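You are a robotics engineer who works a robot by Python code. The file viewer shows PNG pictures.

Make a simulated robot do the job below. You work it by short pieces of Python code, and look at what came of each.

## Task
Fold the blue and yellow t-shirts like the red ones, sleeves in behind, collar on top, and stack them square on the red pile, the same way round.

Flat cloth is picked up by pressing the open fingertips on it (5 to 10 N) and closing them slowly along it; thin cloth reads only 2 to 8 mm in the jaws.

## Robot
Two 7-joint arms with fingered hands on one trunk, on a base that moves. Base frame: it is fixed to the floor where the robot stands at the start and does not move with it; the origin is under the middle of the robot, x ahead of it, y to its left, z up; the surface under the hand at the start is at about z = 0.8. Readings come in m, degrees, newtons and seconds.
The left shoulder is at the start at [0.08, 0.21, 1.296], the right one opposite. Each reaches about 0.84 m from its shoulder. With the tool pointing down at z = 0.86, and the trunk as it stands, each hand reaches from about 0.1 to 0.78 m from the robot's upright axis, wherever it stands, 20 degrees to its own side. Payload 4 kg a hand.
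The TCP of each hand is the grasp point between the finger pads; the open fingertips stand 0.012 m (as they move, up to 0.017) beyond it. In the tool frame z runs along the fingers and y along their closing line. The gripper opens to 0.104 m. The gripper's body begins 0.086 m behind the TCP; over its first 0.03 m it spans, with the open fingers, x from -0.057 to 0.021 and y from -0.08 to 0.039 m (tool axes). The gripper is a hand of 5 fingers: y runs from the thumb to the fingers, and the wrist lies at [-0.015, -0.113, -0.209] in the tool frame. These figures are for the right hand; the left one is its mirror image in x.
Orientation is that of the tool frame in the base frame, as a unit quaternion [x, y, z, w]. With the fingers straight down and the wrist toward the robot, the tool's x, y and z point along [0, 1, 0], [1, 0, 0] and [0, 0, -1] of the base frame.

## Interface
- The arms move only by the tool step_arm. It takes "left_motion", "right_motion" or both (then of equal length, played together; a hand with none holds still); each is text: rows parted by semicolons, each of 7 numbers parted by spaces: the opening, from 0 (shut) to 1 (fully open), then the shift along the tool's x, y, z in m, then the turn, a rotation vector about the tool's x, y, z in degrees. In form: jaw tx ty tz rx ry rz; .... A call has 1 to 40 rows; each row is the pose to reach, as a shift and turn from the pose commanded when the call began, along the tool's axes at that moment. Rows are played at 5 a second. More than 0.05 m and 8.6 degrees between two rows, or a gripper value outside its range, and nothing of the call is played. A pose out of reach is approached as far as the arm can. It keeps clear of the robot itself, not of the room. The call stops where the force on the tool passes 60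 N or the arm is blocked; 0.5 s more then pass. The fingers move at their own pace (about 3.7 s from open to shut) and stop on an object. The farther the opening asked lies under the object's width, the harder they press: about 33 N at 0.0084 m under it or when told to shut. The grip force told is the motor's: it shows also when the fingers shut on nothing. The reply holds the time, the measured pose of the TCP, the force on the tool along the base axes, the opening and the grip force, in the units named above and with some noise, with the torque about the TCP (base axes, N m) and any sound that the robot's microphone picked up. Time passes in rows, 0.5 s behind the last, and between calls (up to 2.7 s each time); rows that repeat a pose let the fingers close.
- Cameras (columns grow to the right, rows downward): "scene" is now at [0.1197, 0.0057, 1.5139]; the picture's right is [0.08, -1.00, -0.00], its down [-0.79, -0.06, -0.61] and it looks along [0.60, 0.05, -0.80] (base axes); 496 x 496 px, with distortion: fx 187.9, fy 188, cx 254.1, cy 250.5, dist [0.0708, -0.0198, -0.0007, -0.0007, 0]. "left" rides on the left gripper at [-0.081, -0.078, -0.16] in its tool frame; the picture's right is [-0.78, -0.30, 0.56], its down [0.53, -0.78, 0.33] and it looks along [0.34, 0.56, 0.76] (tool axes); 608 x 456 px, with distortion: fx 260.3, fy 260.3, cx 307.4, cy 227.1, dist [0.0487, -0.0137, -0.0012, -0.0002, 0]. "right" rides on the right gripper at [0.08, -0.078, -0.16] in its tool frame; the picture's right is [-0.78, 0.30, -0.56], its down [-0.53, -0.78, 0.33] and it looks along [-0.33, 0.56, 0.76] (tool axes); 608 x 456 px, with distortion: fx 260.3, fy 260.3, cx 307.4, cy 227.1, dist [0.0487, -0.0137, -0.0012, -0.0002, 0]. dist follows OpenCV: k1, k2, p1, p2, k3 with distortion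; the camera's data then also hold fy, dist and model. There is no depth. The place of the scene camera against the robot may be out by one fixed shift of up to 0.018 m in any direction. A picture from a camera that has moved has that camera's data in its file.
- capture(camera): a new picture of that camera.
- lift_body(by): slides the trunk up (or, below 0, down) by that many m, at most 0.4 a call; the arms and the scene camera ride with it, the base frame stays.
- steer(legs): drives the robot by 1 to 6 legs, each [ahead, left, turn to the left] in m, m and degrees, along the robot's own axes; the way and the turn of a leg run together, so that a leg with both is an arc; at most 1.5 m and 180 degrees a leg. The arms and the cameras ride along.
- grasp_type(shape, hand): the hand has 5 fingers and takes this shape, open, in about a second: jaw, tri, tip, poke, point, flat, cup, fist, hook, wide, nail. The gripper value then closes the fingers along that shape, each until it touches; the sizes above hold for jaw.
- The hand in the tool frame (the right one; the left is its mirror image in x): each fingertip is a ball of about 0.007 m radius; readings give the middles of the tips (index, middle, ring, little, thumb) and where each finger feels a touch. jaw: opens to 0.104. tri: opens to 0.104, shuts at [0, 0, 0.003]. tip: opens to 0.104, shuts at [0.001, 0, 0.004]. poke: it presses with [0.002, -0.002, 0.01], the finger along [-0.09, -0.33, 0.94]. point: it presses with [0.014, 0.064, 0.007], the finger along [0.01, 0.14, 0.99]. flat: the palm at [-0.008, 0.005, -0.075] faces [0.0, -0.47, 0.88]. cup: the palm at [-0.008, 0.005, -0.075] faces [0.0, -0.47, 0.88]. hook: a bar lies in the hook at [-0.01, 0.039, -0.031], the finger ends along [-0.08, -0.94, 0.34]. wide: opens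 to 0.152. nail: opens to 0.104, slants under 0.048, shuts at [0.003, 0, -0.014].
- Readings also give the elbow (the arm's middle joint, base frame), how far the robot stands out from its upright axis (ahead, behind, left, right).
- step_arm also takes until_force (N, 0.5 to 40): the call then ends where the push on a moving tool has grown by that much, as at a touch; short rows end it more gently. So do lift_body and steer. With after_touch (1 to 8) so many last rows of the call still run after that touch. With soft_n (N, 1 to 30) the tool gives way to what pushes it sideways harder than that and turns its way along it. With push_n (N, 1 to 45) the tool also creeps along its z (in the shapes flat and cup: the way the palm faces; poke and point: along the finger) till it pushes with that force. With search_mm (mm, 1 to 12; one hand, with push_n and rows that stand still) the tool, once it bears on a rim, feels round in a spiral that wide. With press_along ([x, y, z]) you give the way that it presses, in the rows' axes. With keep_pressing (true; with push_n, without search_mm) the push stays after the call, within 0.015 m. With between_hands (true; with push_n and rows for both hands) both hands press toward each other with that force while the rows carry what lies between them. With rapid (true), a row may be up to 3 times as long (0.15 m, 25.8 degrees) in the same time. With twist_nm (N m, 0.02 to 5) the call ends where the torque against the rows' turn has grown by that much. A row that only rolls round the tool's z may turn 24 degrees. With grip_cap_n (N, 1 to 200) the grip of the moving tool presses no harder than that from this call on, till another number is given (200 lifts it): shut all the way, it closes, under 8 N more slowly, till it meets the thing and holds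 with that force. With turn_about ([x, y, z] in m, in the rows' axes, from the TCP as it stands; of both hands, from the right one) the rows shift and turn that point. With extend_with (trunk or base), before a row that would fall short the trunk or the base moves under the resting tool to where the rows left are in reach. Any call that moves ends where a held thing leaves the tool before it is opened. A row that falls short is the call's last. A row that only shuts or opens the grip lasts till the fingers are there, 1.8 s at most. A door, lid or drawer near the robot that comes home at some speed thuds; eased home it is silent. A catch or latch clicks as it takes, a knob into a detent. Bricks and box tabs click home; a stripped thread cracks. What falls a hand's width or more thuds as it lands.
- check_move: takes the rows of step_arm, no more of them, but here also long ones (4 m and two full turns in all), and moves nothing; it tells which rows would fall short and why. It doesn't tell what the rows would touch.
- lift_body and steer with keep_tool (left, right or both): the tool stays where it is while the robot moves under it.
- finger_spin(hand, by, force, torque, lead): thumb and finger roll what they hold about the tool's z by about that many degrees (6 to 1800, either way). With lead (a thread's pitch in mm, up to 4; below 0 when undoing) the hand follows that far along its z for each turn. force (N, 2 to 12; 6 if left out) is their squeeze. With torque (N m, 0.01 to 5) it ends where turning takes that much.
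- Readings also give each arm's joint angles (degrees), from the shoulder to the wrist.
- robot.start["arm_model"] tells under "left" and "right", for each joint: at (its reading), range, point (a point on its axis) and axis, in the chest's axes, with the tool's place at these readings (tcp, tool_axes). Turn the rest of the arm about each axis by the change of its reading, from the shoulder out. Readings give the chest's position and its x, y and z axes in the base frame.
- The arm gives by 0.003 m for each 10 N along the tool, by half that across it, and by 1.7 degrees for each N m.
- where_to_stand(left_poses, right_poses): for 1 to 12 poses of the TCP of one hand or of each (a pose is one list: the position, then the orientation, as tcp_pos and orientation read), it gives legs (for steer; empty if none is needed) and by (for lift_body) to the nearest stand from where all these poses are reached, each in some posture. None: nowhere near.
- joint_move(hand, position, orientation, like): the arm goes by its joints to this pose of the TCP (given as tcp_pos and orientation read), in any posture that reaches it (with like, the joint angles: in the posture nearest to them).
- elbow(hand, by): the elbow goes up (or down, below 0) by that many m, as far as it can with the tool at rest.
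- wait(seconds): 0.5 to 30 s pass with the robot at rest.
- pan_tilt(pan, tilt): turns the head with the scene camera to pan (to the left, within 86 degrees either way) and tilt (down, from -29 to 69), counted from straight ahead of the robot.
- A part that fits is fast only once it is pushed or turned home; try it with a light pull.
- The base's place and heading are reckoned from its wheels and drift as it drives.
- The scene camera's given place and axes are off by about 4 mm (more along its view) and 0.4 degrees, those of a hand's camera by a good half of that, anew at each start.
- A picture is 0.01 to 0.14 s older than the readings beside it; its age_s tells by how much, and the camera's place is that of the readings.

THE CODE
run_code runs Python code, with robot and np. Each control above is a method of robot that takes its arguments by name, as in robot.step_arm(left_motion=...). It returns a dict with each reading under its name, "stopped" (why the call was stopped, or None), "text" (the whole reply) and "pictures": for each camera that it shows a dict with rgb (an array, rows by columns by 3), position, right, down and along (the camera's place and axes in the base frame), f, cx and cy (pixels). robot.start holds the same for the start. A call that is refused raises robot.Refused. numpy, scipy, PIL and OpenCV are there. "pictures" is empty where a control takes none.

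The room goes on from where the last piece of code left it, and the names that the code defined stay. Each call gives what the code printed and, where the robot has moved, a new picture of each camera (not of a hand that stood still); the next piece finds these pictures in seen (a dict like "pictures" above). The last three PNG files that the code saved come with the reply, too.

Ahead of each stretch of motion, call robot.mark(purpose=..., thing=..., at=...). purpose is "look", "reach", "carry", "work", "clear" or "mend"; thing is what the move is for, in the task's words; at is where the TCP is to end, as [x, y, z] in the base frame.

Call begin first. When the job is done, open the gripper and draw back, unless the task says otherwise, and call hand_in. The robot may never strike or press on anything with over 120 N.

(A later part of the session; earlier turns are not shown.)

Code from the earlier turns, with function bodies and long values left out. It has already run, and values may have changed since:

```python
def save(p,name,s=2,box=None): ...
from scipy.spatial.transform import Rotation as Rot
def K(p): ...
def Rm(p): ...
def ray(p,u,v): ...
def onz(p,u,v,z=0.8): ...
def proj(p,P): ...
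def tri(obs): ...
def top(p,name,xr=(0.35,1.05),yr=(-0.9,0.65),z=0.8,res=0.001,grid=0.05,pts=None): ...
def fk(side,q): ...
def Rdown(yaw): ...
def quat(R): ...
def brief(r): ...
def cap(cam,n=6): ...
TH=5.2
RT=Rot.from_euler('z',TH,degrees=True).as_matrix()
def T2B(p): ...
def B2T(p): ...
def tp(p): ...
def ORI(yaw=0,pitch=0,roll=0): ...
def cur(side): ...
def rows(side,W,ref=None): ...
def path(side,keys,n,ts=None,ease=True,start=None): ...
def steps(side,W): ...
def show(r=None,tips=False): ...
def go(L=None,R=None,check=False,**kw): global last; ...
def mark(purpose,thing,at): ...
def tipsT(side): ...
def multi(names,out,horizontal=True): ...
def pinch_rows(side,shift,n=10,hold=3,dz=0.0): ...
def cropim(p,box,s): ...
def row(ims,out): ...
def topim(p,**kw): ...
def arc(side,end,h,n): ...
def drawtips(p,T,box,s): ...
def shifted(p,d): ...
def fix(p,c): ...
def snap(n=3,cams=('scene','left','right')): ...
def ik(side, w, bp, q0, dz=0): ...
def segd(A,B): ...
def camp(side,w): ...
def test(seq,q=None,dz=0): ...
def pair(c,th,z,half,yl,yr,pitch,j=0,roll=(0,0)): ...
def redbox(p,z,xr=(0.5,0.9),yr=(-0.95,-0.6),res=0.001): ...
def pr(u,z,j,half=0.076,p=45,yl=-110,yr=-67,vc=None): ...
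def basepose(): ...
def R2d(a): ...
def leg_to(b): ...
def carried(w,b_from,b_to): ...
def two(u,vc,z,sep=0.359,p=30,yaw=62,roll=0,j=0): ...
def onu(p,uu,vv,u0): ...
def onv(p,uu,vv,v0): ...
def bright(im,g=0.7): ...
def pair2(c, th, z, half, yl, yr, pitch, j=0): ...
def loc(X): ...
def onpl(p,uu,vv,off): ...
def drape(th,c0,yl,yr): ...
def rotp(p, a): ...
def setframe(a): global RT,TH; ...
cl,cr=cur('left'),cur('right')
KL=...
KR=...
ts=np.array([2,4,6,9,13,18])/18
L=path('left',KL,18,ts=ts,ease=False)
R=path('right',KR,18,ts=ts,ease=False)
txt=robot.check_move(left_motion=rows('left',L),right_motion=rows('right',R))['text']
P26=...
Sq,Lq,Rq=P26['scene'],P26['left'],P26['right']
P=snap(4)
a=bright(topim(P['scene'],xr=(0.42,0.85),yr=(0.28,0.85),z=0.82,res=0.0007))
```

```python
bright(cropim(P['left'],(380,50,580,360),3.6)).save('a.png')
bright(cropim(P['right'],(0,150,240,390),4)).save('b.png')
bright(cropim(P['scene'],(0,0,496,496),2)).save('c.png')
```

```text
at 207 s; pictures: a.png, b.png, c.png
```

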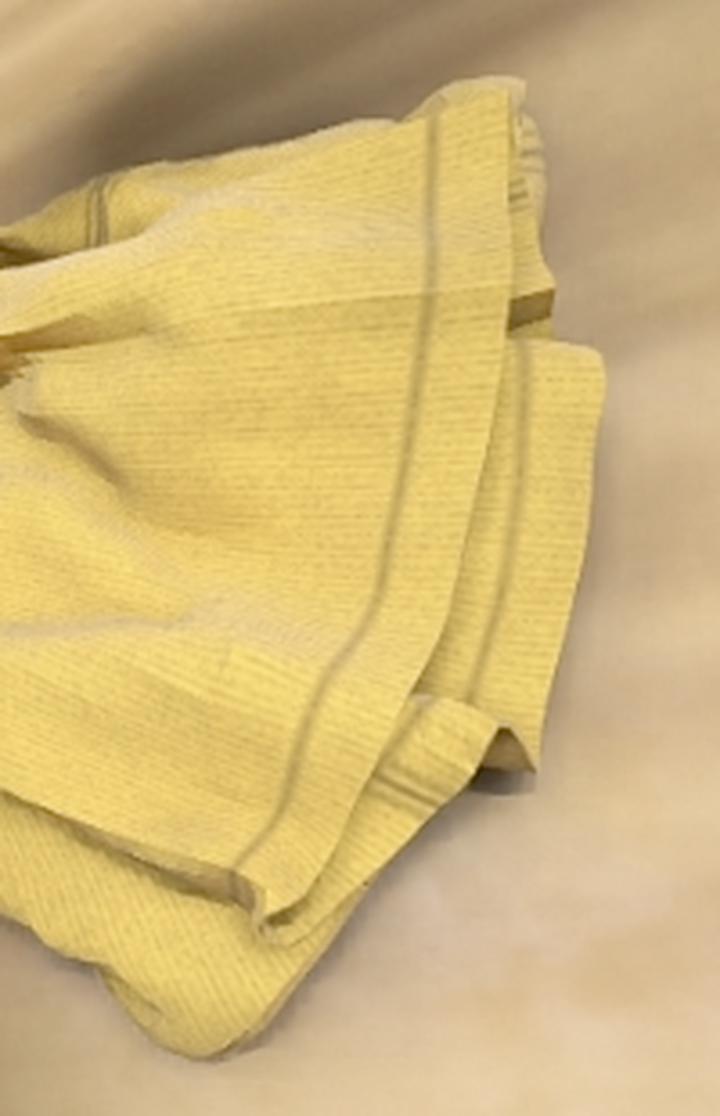

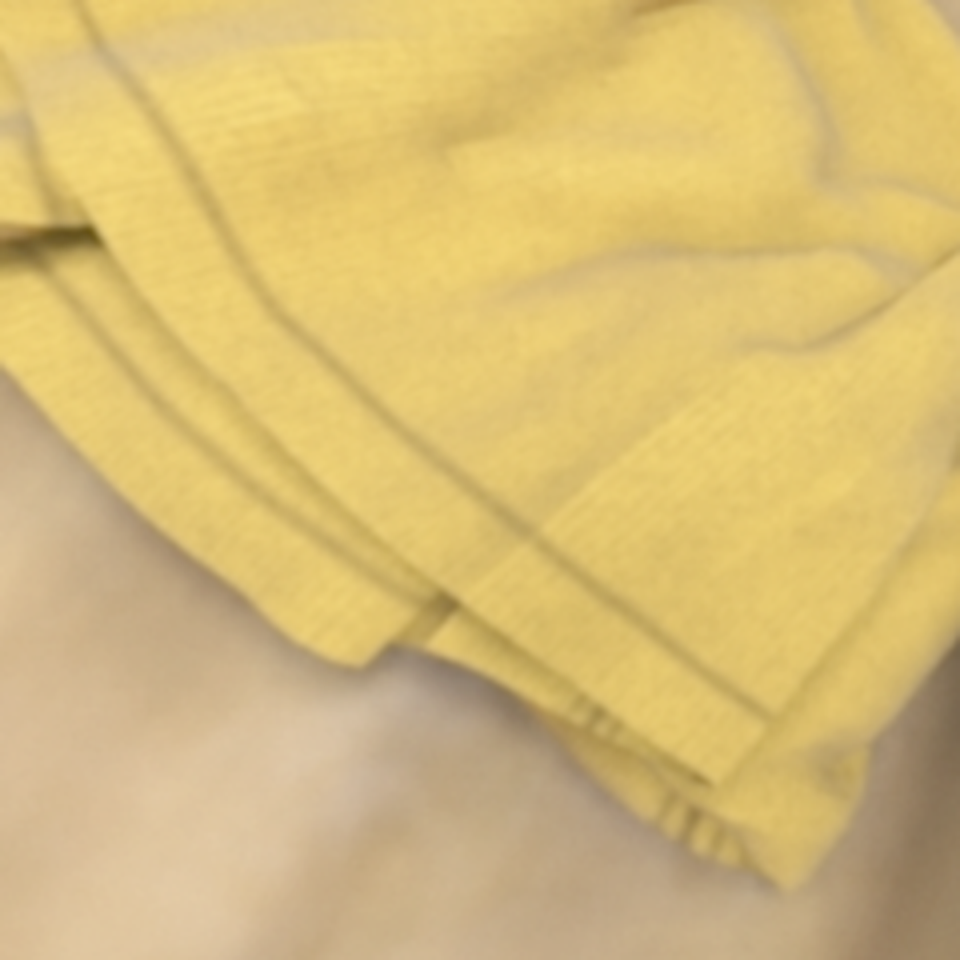

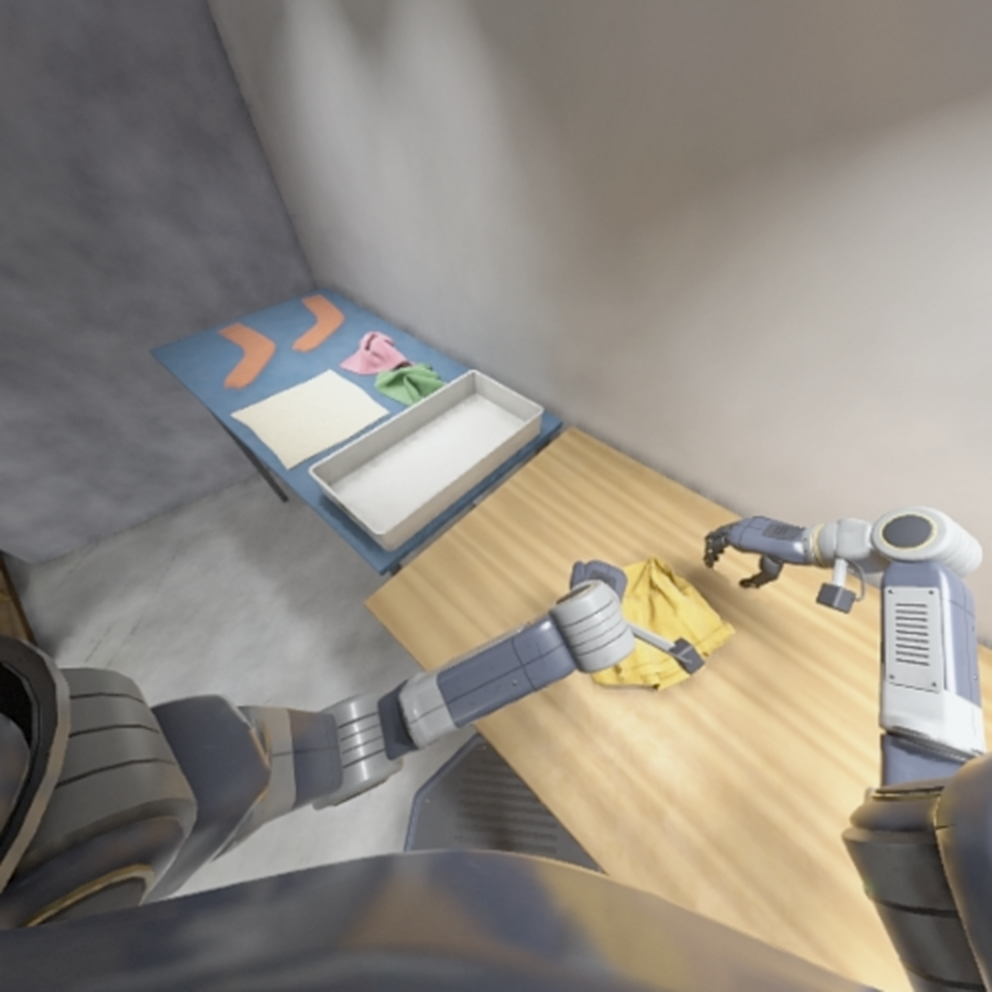

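```python
P27=P
hl=[0.535,0.415,0.875,55,12,0,0.4]; hr=[0.718,0.42,0.885,108,12,0,0.4]
L=path('left',[hl],6); R=path('right',[hr],6)
go(L,R,check=True)
bp=basepose()
test([('hov',bp,hl,hr),('grip',bp,[0.535,0.425,0.83,55,12,0,0],[0.718,0.43,0.84,108,12,0,0]),('top',bp,[0.535,0.6,0.99,55,10,0,0],[0.718,0.6,0.99,95,10,0,0]),('end',bp,[0.535,0.785,0.825,55,10,0,0],[0.718,0.785,0.825,80,10,0,0])])
print(camp('left',hl),camp('right',hr))
```

```text
left max step [0.022 2.935]
right max step [0.02  2.947]
every row is in reach
left fingertips at the last pose, as now bent (base frame): [[0.687, 0.161, 0.877], [0.677, 0.175, 0.877], [0.669, 0.19, 0.88], [0.661, 0.203, 0.893], [0.635, 0.138, 0.866]]
right fingertips at the last pose, as now bent (base frame): [[0.825, 0.107, 0.886], [0.842, 0.106, 0.887], [0.858, 0.103, 0.89], [0.873, 0.101, 0.903], [0.824, 0.053, 0.876]]
hov        left  err 0.000 reach 0.426 [-60.  16. -27.  82. -40. -83.  75.] elbow [0.16 0.4  1.  ]
hov        right err 0.000 reach 0.381 [  74.    6.  -18.   94.   52. -101.  -86.] elbow [0.49 0.22 1.  ]
           arms 0.099 cams 0.138
grip       left  err 0.000 reach 0.451 [-59.  14. -28.  75. -41. -76.  80.] elbow [0.15 0.4  1.  ]
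grip       right err 0.000 reach 0.412 [ 66.   5. -12.  86.  50. -94. -92.] elbow [0.49 0.22 1.  ]
           arms 0.104 cams 0.138
top        left  err 0.000 reach 0.380 [-49.  25.  -2.  94. -27. -80.  34.] elbow [0.19 0.42 1.02]
top        right err 0.000 reach 0.372 [ 56.  27. -38.  96.  47. -79. -35.] elbow [0.61 0.24 1.02]
           arms 0.275 cams 0.108
end        left  err 0.000 reach 0.534 [-28.  34.   2.  47. -19. -37.  25.] elbow [0.21 0.48 1.04]
end        right err 0.000 reach 0.551 [ 20.  42. -36.  39.  37. -31. -18.] elbow [0.62 0.35 1.06]
           arms 0.267 cams 0.091
[0.53850949 0.27879288 1.0152865 ] [0.67577181 0.29107957 1.0252865 ]
at 207 s; pictures: scene
```

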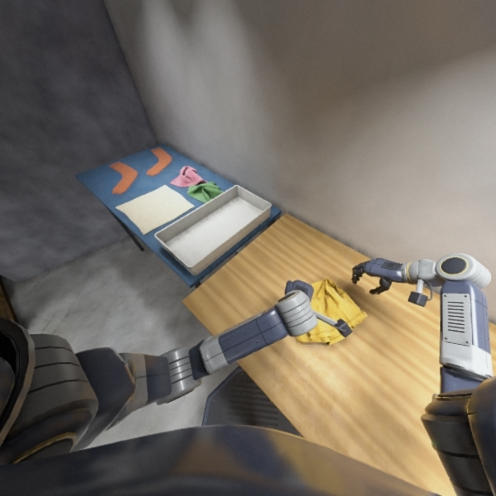

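```python
mark('mend','yellow t-shirt hem corners',hl)
go(L,R); show()
P=snap(4); P28=P
row([bright(cropim(P['left'],(0,0,608,456),1.5)),bright(cropim(P['right'],(0,0,608,456),1.5))],'b.png')
row([bright(topim(P['left'],xr=(0.46,0.80),yr=(0.35,0.63),z=0.83,res=0.0004)),bright(topim(P['right'],xr=(0.46,0.80),yr=(0.35,0.63),z=0.83,res=0.0004))],'c.png')
```

```text
t 208.7 stopped None
left [0.5354 0.4142 0.875 ] [54.7 11.8  0. ] F [-0.8  1.6 -1.8] open 0.0407 grip 0.0 elbow [0.159 0.409 1.005] q [-53.1, 17.3, -36.3, 82.2, -37.2, -84.0, 76.2]
right [0.7181 0.4189 0.8851] [ 1.078e+02  1.200e+01 -1.000e-01] F [ 0.5 -0.6 -0.1] open 0.04 grip 0.0 elbow [0.498 0.187 0.998] q [101.1, 9.0, -49.7, 93.8, 56.4, -96.7, -83.4]
  >> left joints allow a turn about the tool's z of: [250.0, -20.0]
  >> right joints allow a turn about the tool's z of: [10.0, -150.0]
at 209 s; pictures: scene, right, left, b.png, c.png
```

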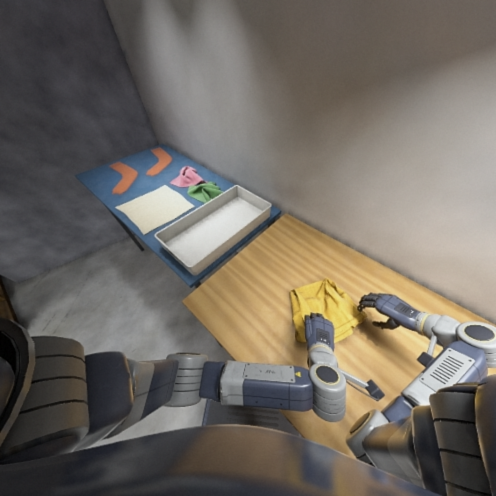

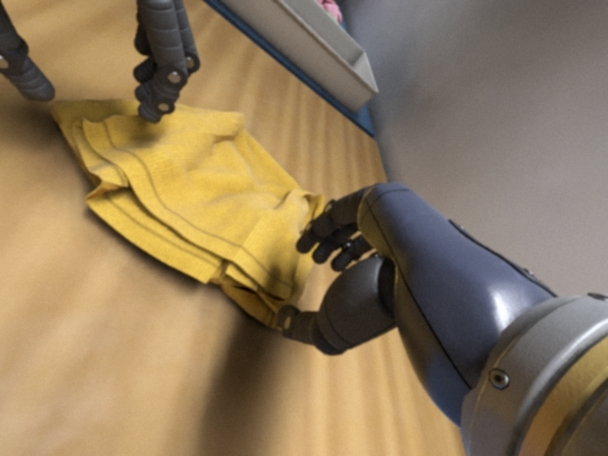

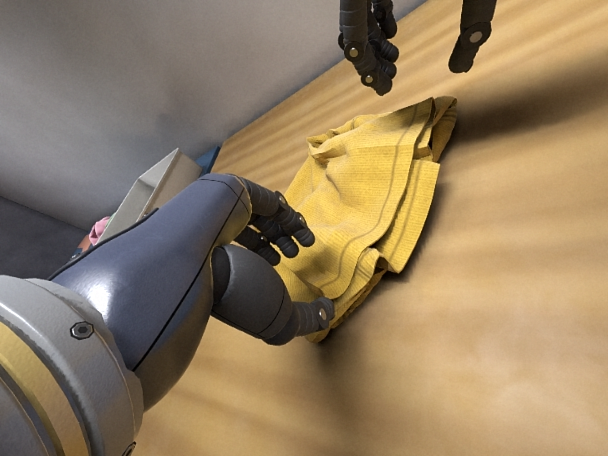

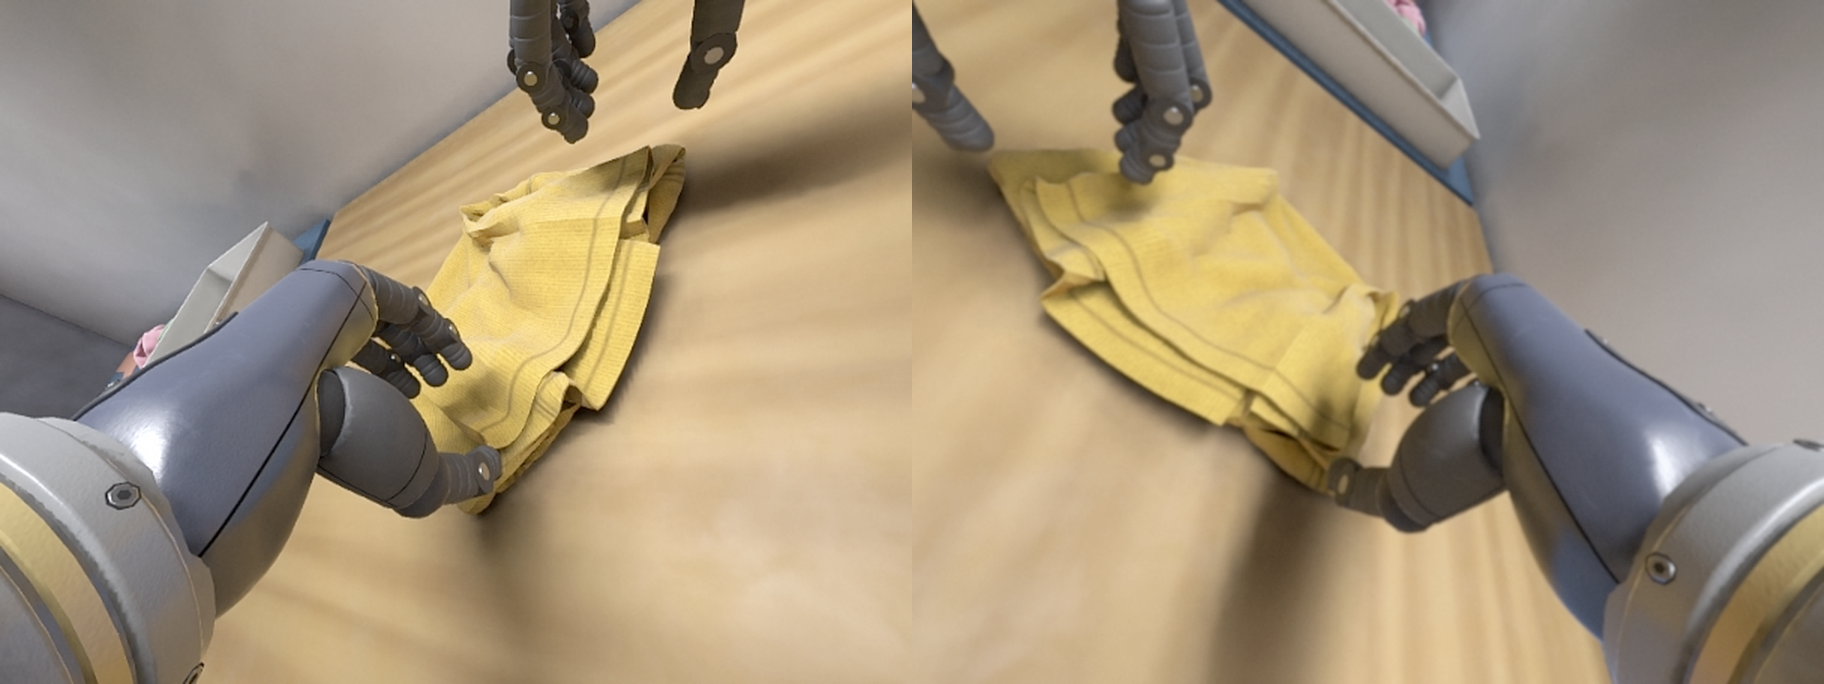

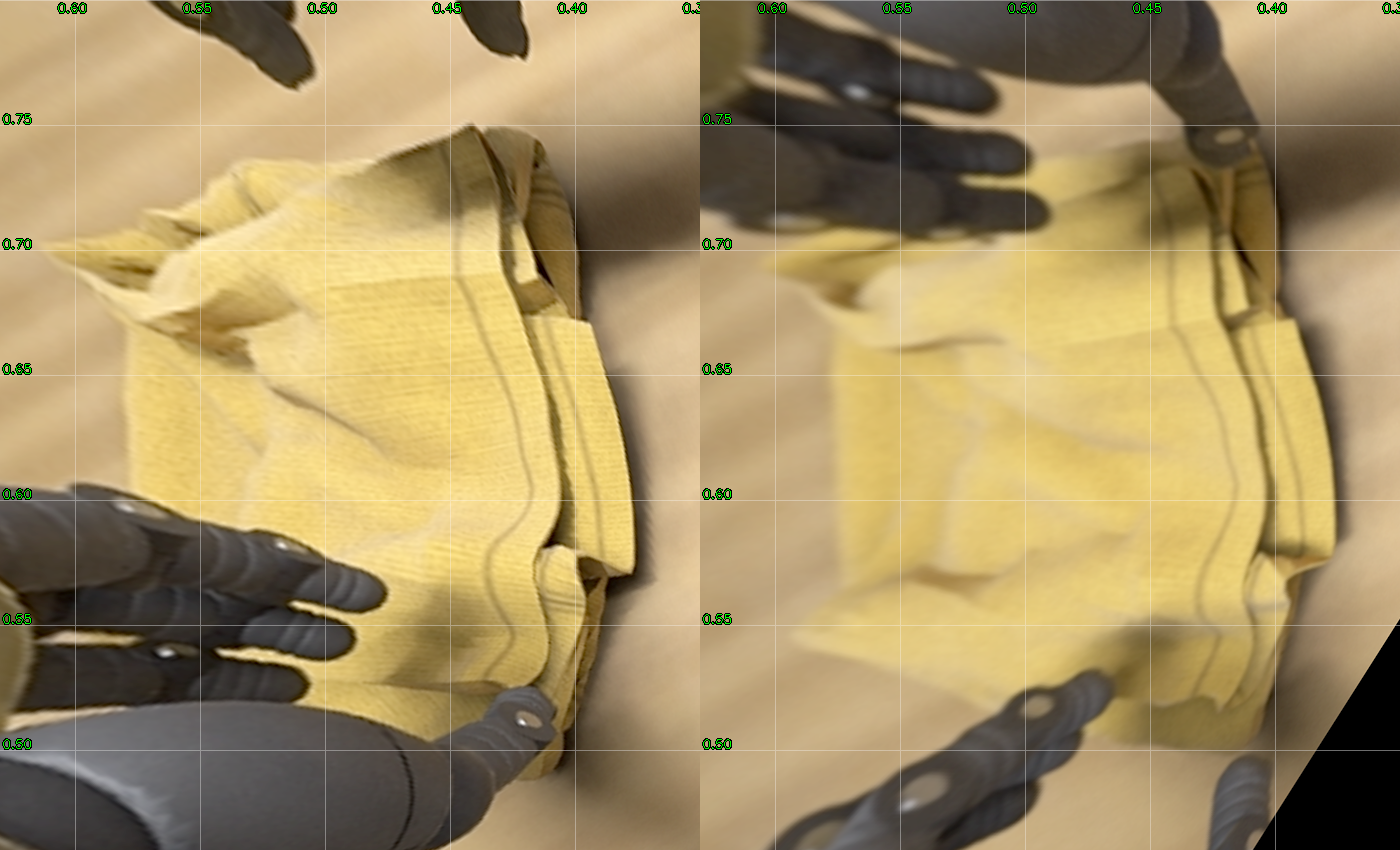

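```python
bright(cropim(P['left'],(300,80,480,350),4.5),0.6).save('a.png')
bright(cropim(P['right'],(40,90,310,340),4.5),0.6).save('b.png')
```

```text
at 209 s; pictures: a.png, b.png
```

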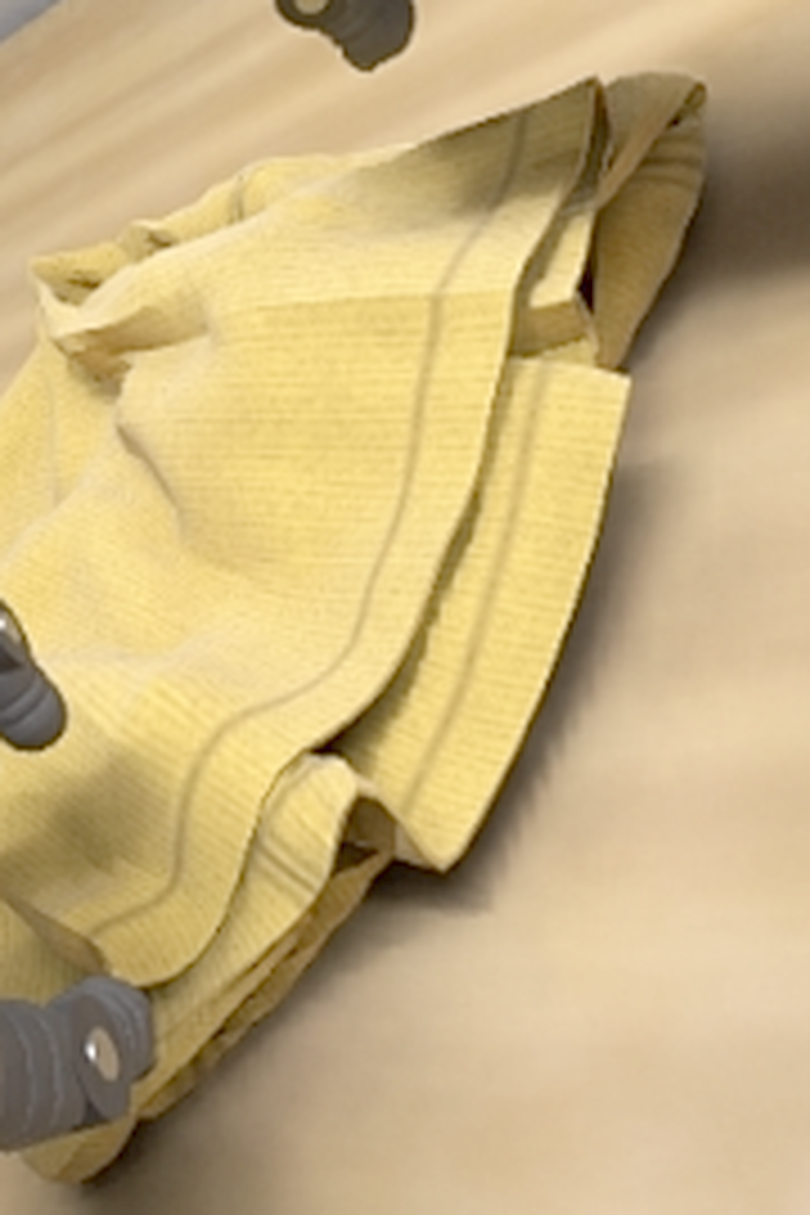

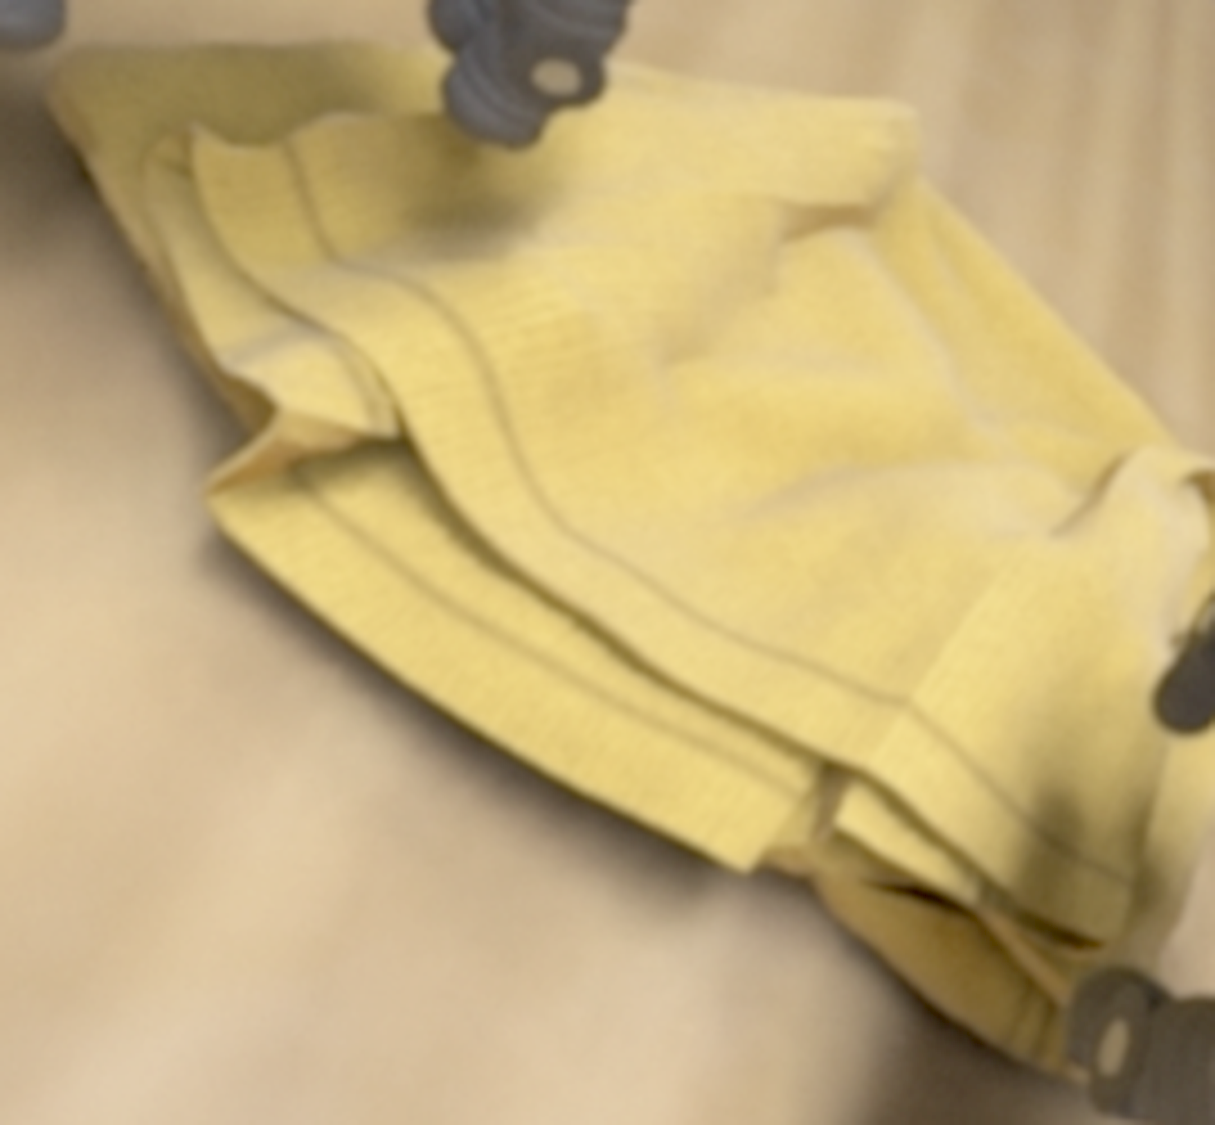

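```python
l=P['left'];r_=P['right']
def Lc(x,y): return (l,300+x/4.5-0.5,80+y/4.5-0.5)
def Rc(x,y): return (r_,40+x/4.5-0.5,90+y/4.5-0.5)
for n,o in [('near corner',[Rc(197,125),(P27['left'],380+262/3.6-.5,50+925/3.6-.5)]),
 ('near stitch end',[Rc(290,140),Lc(90,935),(P27['left'],380+235/3.6-.5,50+872/3.6-.5)]),
 ('near 2nd corner',[Rc(150,150),(P27['left'],380+285/3.6-.5,50+945/3.6-.5)]),
 ('near seam',[Lc(322,893),Rc(222,362),(P27['left'],380+437/3.6-.5,50+812/3.6-.5)]),
 ('far corner',[Lc(597,78),Rc(1115,948)]),('far 2nd',[Lc(575,292),Rc(835,820)]),('crease',[Lc(515,290),Rc(860,765)]),
 ('low far',[Lc(630,375),Rc(750,870)]),('low near',[Lc(450,868),Rc(205,495)]),('far seam',[Lc(598,205),Rc(975,900)]),
 ('far stitch',[Lc(522,112),Rc(1130,885)]),('near shoulder',[Lc(75,1180),Rc(50,85)])]:
    X,e=tri(o); print(n,X.round(4),e)
```

```text
near corner [0.5184 0.4218 0.8327] [array([1.6, 0.2]), array([0.9, 0.9])]
near stitch end [0.5283 0.4292 0.838 ] [array([1.9, 0.2]), array([-0.4,  1.2]), array([ 1.2, -0.1])]
near 2nd corner [0.5161 0.417  0.8255] [array([2.2, 0.3]), array([1.2, 1.3])]
near seam [0.5569 0.3976 0.8267] [array([-1.1,  1.6]), array([2.7, 0.5]), array([ 2.1, -0.2])]
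far corner [0.7297 0.4238 0.8468] [array([1.2, 0.3]), array([ 0.8, -1.1])]
far 2nd [0.6763 0.4015 0.8469] [array([0.8, 0.2]), array([ 0.6, -0.7])]
crease [0.6724 0.4093 0.8519] [array([1. , 0.3]), array([ 0.7, -0.9])]
low far [0.6726 0.3949 0.8284] [array([0.7, 0.2]), array([ 0.6, -0.6])]
low near [0.5731 0.3814 0.8219] [array([-0.1, -0. ]), array([-0.1,  0.1])]
far seam [0.7047 0.4144 0.8386] [array([0.3, 0.1]), array([ 0.2, -0.2])]
far stitch [0.7261 0.4394 0.8438] [array([1.3, 0.4]), array([ 0.8, -1.2])]
near shoulder [0.4877 0.4219 0.8114] [array([1.4, 0.7]), array([ 1.3, -1.2])]
at 209 s; pictures: none, as the robot has not moved
```

```python
gl=[0.545,0.428,0.832,55,6,0,0.45]; gr=[0.706,0.432,0.850,106,14,0,0.45]
L=list(path('left',[gl],5)); R=list(path('right',[gr],5))
for i in range(1,9):
    L.append(np.r_[gl[:6],0.45*(1-i/8)]); R.append(np.r_[gr[:6],0.45*(1-i/8)])
L+=[L[-1]]*2; R+=[R[-1]]*2
for i in range(1,5):
    d=np.array([0,0.003*i,0.011*i,0,0,0,0]); L.append(np.r_[gl[:6],0]+d); R.append(np.r_[gr[:6],0]+d*0.9)
L=np.array(L);R=np.array(R)
go(L,R,check=True)
mark('mend','yellow t-shirt hem corners',gl)
go(L,R,grip_cap_n=15); show()
P=snap(4); P29=P
row([bright(cropim(P['left'],(200,40,560,400),2.2)),bright(cropim(P['right'],(0,40,400,400),2.2))],'b.png')
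```

```text
left max step [0.012 1.472]
right max step [0.01  0.686]
every row is in reach
left fingertips at the last pose, as now bent (base frame): [[0.706, 0.181, 0.875], [0.697, 0.195, 0.875], [0.689, 0.21, 0.878], [0.682, 0.223, 0.891], [0.654, 0.157, 0.87]]
right fingertips at the last pose, as now bent (base frame): [[0.824, 0.134, 0.892], [0.841, 0.132, 0.892], [0.858, 0.129, 0.895], [0.873, 0.126, 0.908], [0.822, 0.08, 0.879]]
t 216.3 stopped None
left [0.5439 0.4407 0.8755] [55.1  6.   0.3] F [ 1.1  0.7 -3.3] open 0.0059 grip 14.5 elbow [0.171 0.416 1.008] q [-49.7, 20.3, -32.8, 81.4, -29.4, -83.1, 69.3]
right [0.7051 0.4438 0.8894] [1.061e+02 1.400e+01 1.000e-01] F [ 1.6 -2.1 -1. ] open 0.0 grip 14.5 elbow [0.485 0.201 0.996] q [92.8, 5.4, -42.7, 95.8, 54.9, -94.6, -81.2]
  >> left joints allow a turn about the tool's z of: [230.0, -120.0]
  >> right joints allow a turn about the tool's z of: [40.0, -160.0]
at 217 s; pictures: scene, right, left, b.png
```

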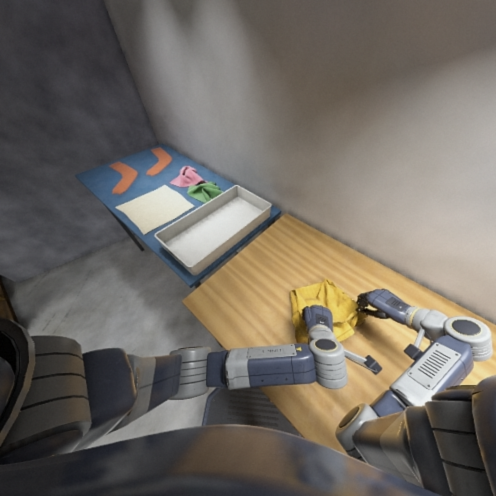

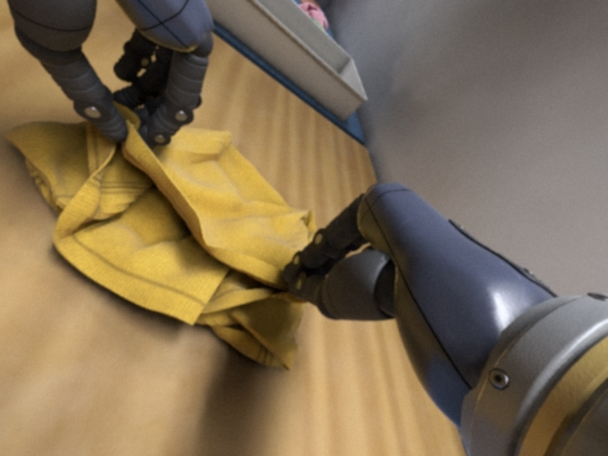

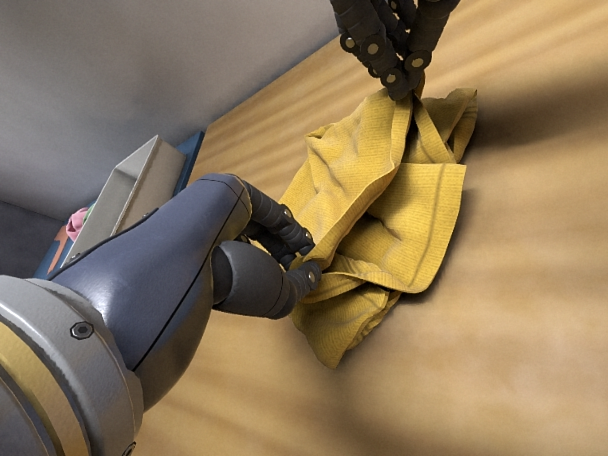

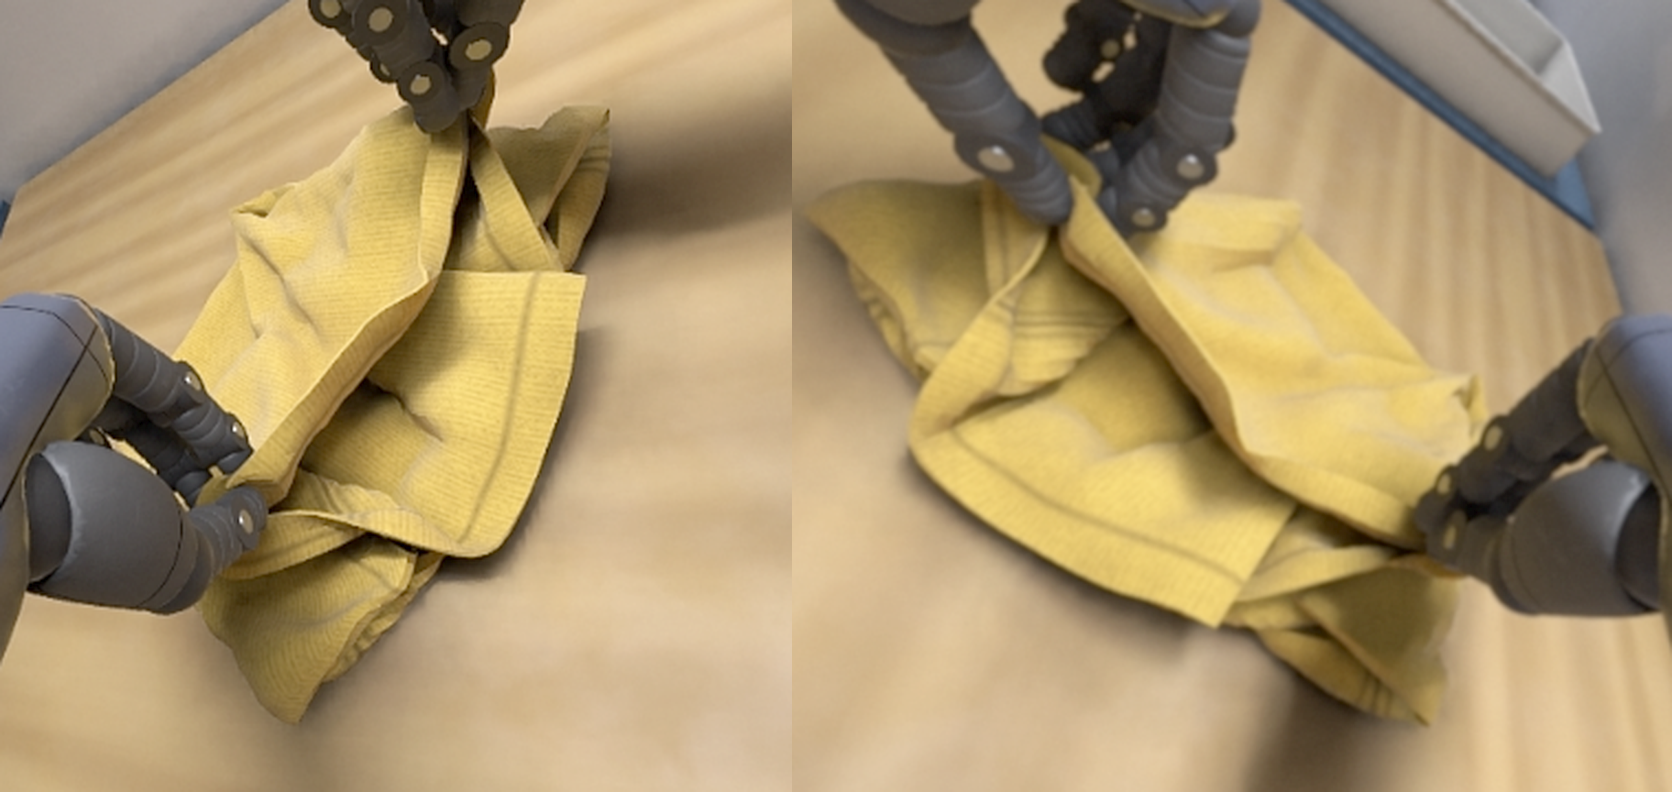

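```python
kl=[[0.542,0.49,0.955,55,8,0,0],[0.540,0.60,1.0,55,10,0,0],[0.538,0.71,0.96,55,12,0,0],[0.538,0.775,0.885,55,14,0,0]]
kr=[[0.706,0.49,0.96,102,12,0,0],[0.708,0.60,1.0,95,12,0,0],[0.709,0.71,0.96,88,13,0,0],[0.71,0.775,0.885,84,14,0,0]]
L=path('left',kl,16,ts=[0.23,0.52,0.78,1]); R=path('right',kr,16,ts=[0.23,0.52,0.78,1])
go(L,R,check=True)
```

```text
left max step [0.037 0.588]
right max step [0.037 2.26 ]
every row is in reach
left fingertips at the last pose, as now bent (base frame): [[0.828, 0.479, 0.885], [0.816, 0.493, 0.885], [0.804, 0.504, 0.887], [0.796, 0.517, 0.899], [0.814, 0.475, 0.886]]
right fingertips at the last pose, as now bent (base frame): [[0.964, 0.41, 0.881], [0.983, 0.404, 0.882], [0.994, 0.39, 0.884], [1.006, 0.382, 0.897], [0.97, 0.401, 0.881]]
at 217 s; pictures: scene
```

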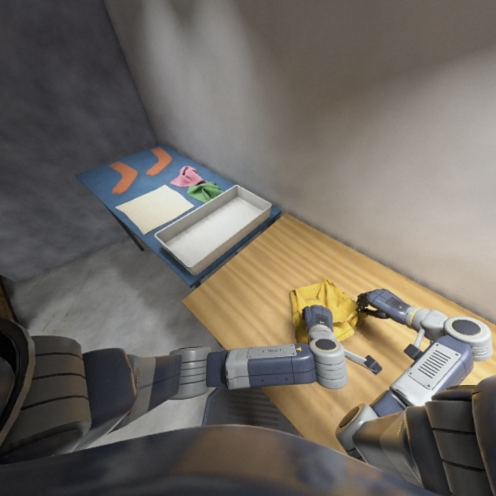

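```python
mark('mend','yellow t-shirt hem',kl[-1])
go(L,R); show()
P=snap(4); P30=P
row([bright(cropim(P['left'],(0,0,608,456),1.5)),bright(cropim(P['right'],(0,0,608,456),1.5))],'b.png')
bright(topim(P['scene'],xr=(0.42,0.85),yr=(0.32,0.92),z=0.82,res=0.0007)).save('a.png')
```

```text
t 220.4 stopped None
left [0.5386 0.7742 0.8862] [55.  14.3 -0.2] F [ 1.1  0.8 -1.9] open 0.0059 grip 15.4 elbow [0.177 0.493 1.031] q [-17.7, 31.8, -20.0, 62.1, -14.1, -45.8, 32.4]
right [0.7112 0.7742 0.885 ] [84.1 14.  -0.2] F [-1.5 -0.  -1.5] open 0.0 grip 15.0 elbow [0.63  0.321 1.056] q [29.5, 39.8, -43.6, 56.4, 39.7, -37.9, -17.7]
  >> left joints allow a turn about the tool's z of: [100.0, -80.0]
  >> right joints allow a turn about the tool's z of: [110.0, -60.0]
at 221 s; pictures: scene, right, left, b.png, a.png
```

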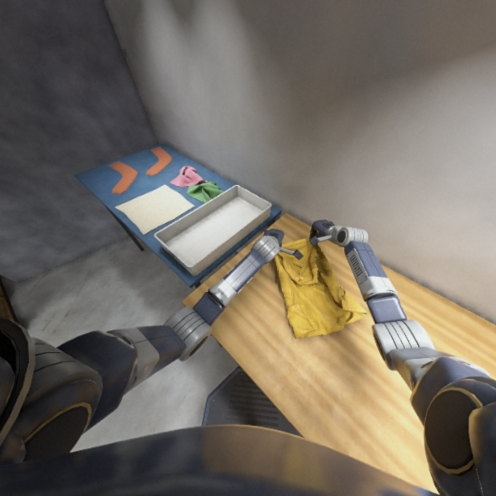

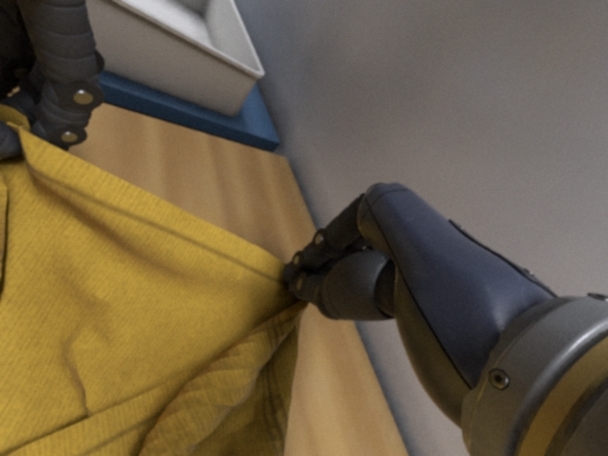

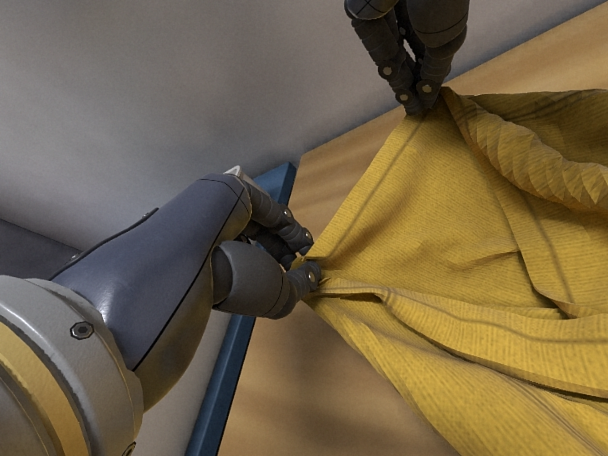

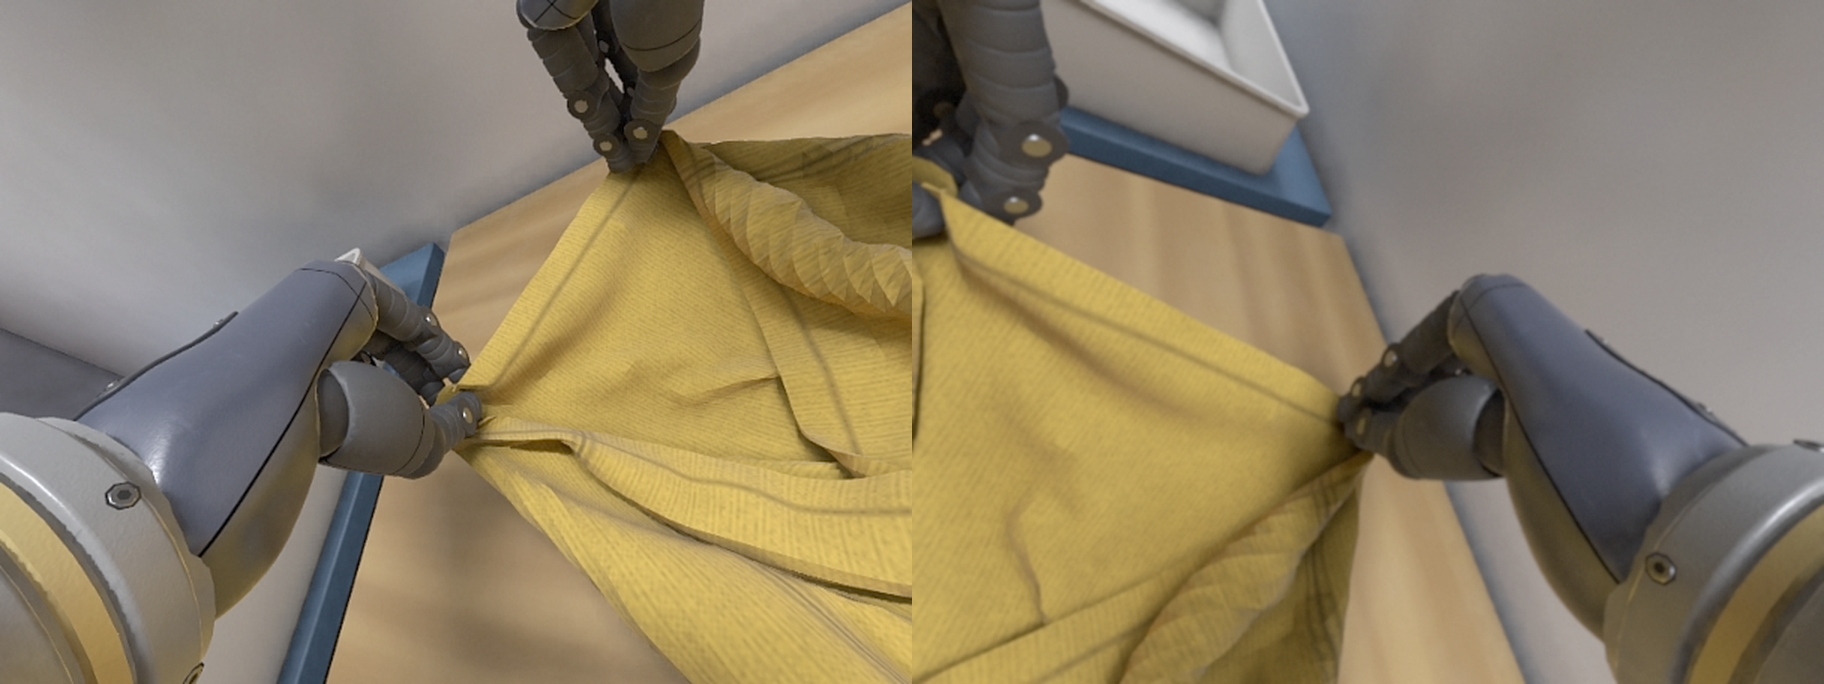

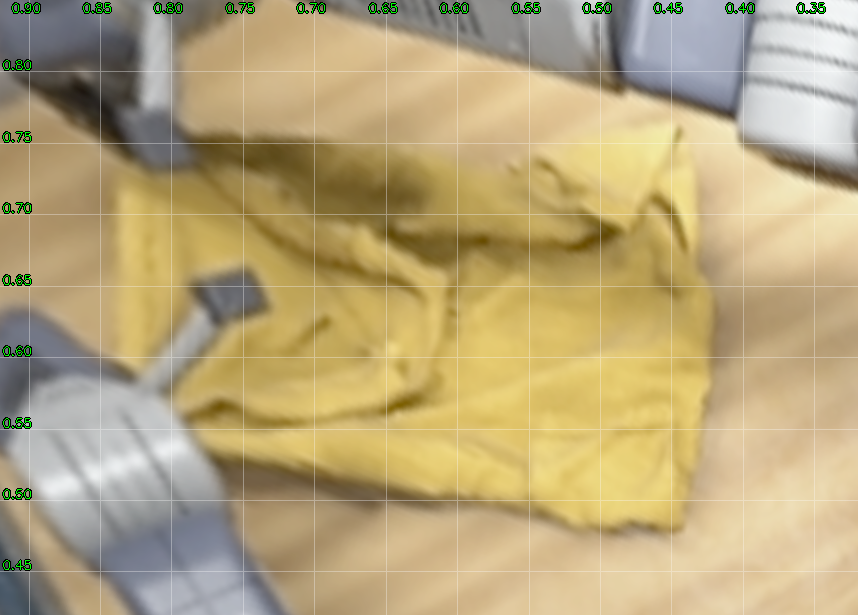

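```python
dl=[0.538,0.805,0.826,55,18,0,0]; dr=[0.71,0.805,0.826,82,18,0,0]
L=list(path('left',[dl],5)); R=list(path('right',[dr],5))
for j in (0.15,0.3): L.append(np.r_[dl[:6],j]); R.append(np.r_[dr[:6],j])
hl=[0.50,0.53,0.95,48,0,0,0.5]; hr=[0.745,0.53,0.95,112,0,0,0.5]
L+=list(path('left',[[0.535,0.805,0.88,55,15,0,0.35],[0.52,0.72,0.94,52,8,0,0.45],hl],13,start=L[-1]))
R+=list(path('right',[[0.712,0.805,0.88,83,15,0,0.35],[0.725,0.72,0.94,93,8,0,0.45],hr],13,start=R[-1]))
L=np.array(L);R=np.array(R)
go(L,R,check=True)
```

```text
left max step [0.037 2.44 ]
right max step [0.037 4.12 ]
every row is in reach
left fingertips at the last pose, as now bent (base frame): [[0.69, 0.271, 0.946], [0.68, 0.286, 0.947], [0.67, 0.3, 0.95], [0.666, 0.314, 0.962], [0.676, 0.27, 0.95]]
right fingertips at the last pose, as now bent (base frame): [[0.89, 0.17, 0.946], [0.909, 0.171, 0.945], [0.926, 0.168, 0.949], [0.94, 0.169, 0.962], [0.899, 0.166, 0.947]]
at 221 s; pictures: scene
```

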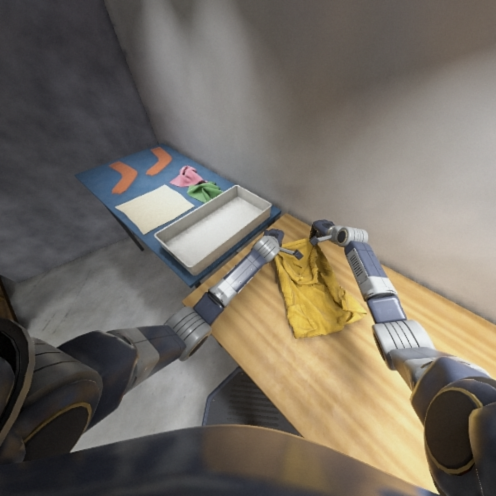

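```python
mark('mend','yellow t-shirt hem',dl)
go(L[:7],R[:7])
mark('reach','yellow t-shirt shoulders',hl)
go(L[7:],R[7:]); show()
P=snap(4); P31=P
row([bright(cropim(P['left'],(0,0,608,456),1.5)),bright(cropim(P['right'],(0,0,608,456),1.5))],'b.png')
bright(topim(P['scene'],xr=(0.42,0.85),yr=(0.32,0.92),z=0.81,res=0.0007)).save('a.png')
row([bright(topim(P['left'],xr=(0.42,0.82),yr=(0.38,0.88),z=0.815,res=0.00055)),bright(topim(P['right'],xr=(0.42,0.82),yr=(0.38,0.88),z=0.815,res=0.00055))],'c.png')
```

```text
t 226.9 stopped None
left [0.5007 0.5295 0.9499] [48.4  0.1  0.1] F [-0.2  1.9 -0.4] open 0.0511 grip 0.1 elbow [0.153 0.435 1.007] q [-32.1, 19.6, -27.7, 99.6, -14.7, -88.1, 38.2]
right [0.7446 0.5294 0.9502] [ 1.121e+02 -1.000e-01  3.000e-01] F [-0.5 -0.3  0.2] open 0.0511 grip 0.0 elbow [0.64  0.202 1.043] q [68.2, 35.2, -49.3, 87.3, 58.8, -88.8, -53.7]
  >> left joints allow a turn about the tool's z of: [220.0, -160.0]
  >> right joints allow a turn about the tool's z of: [130.0, -140.0]
at 227 s; pictures: scene, right, left, b.png, a.png, c.png
```

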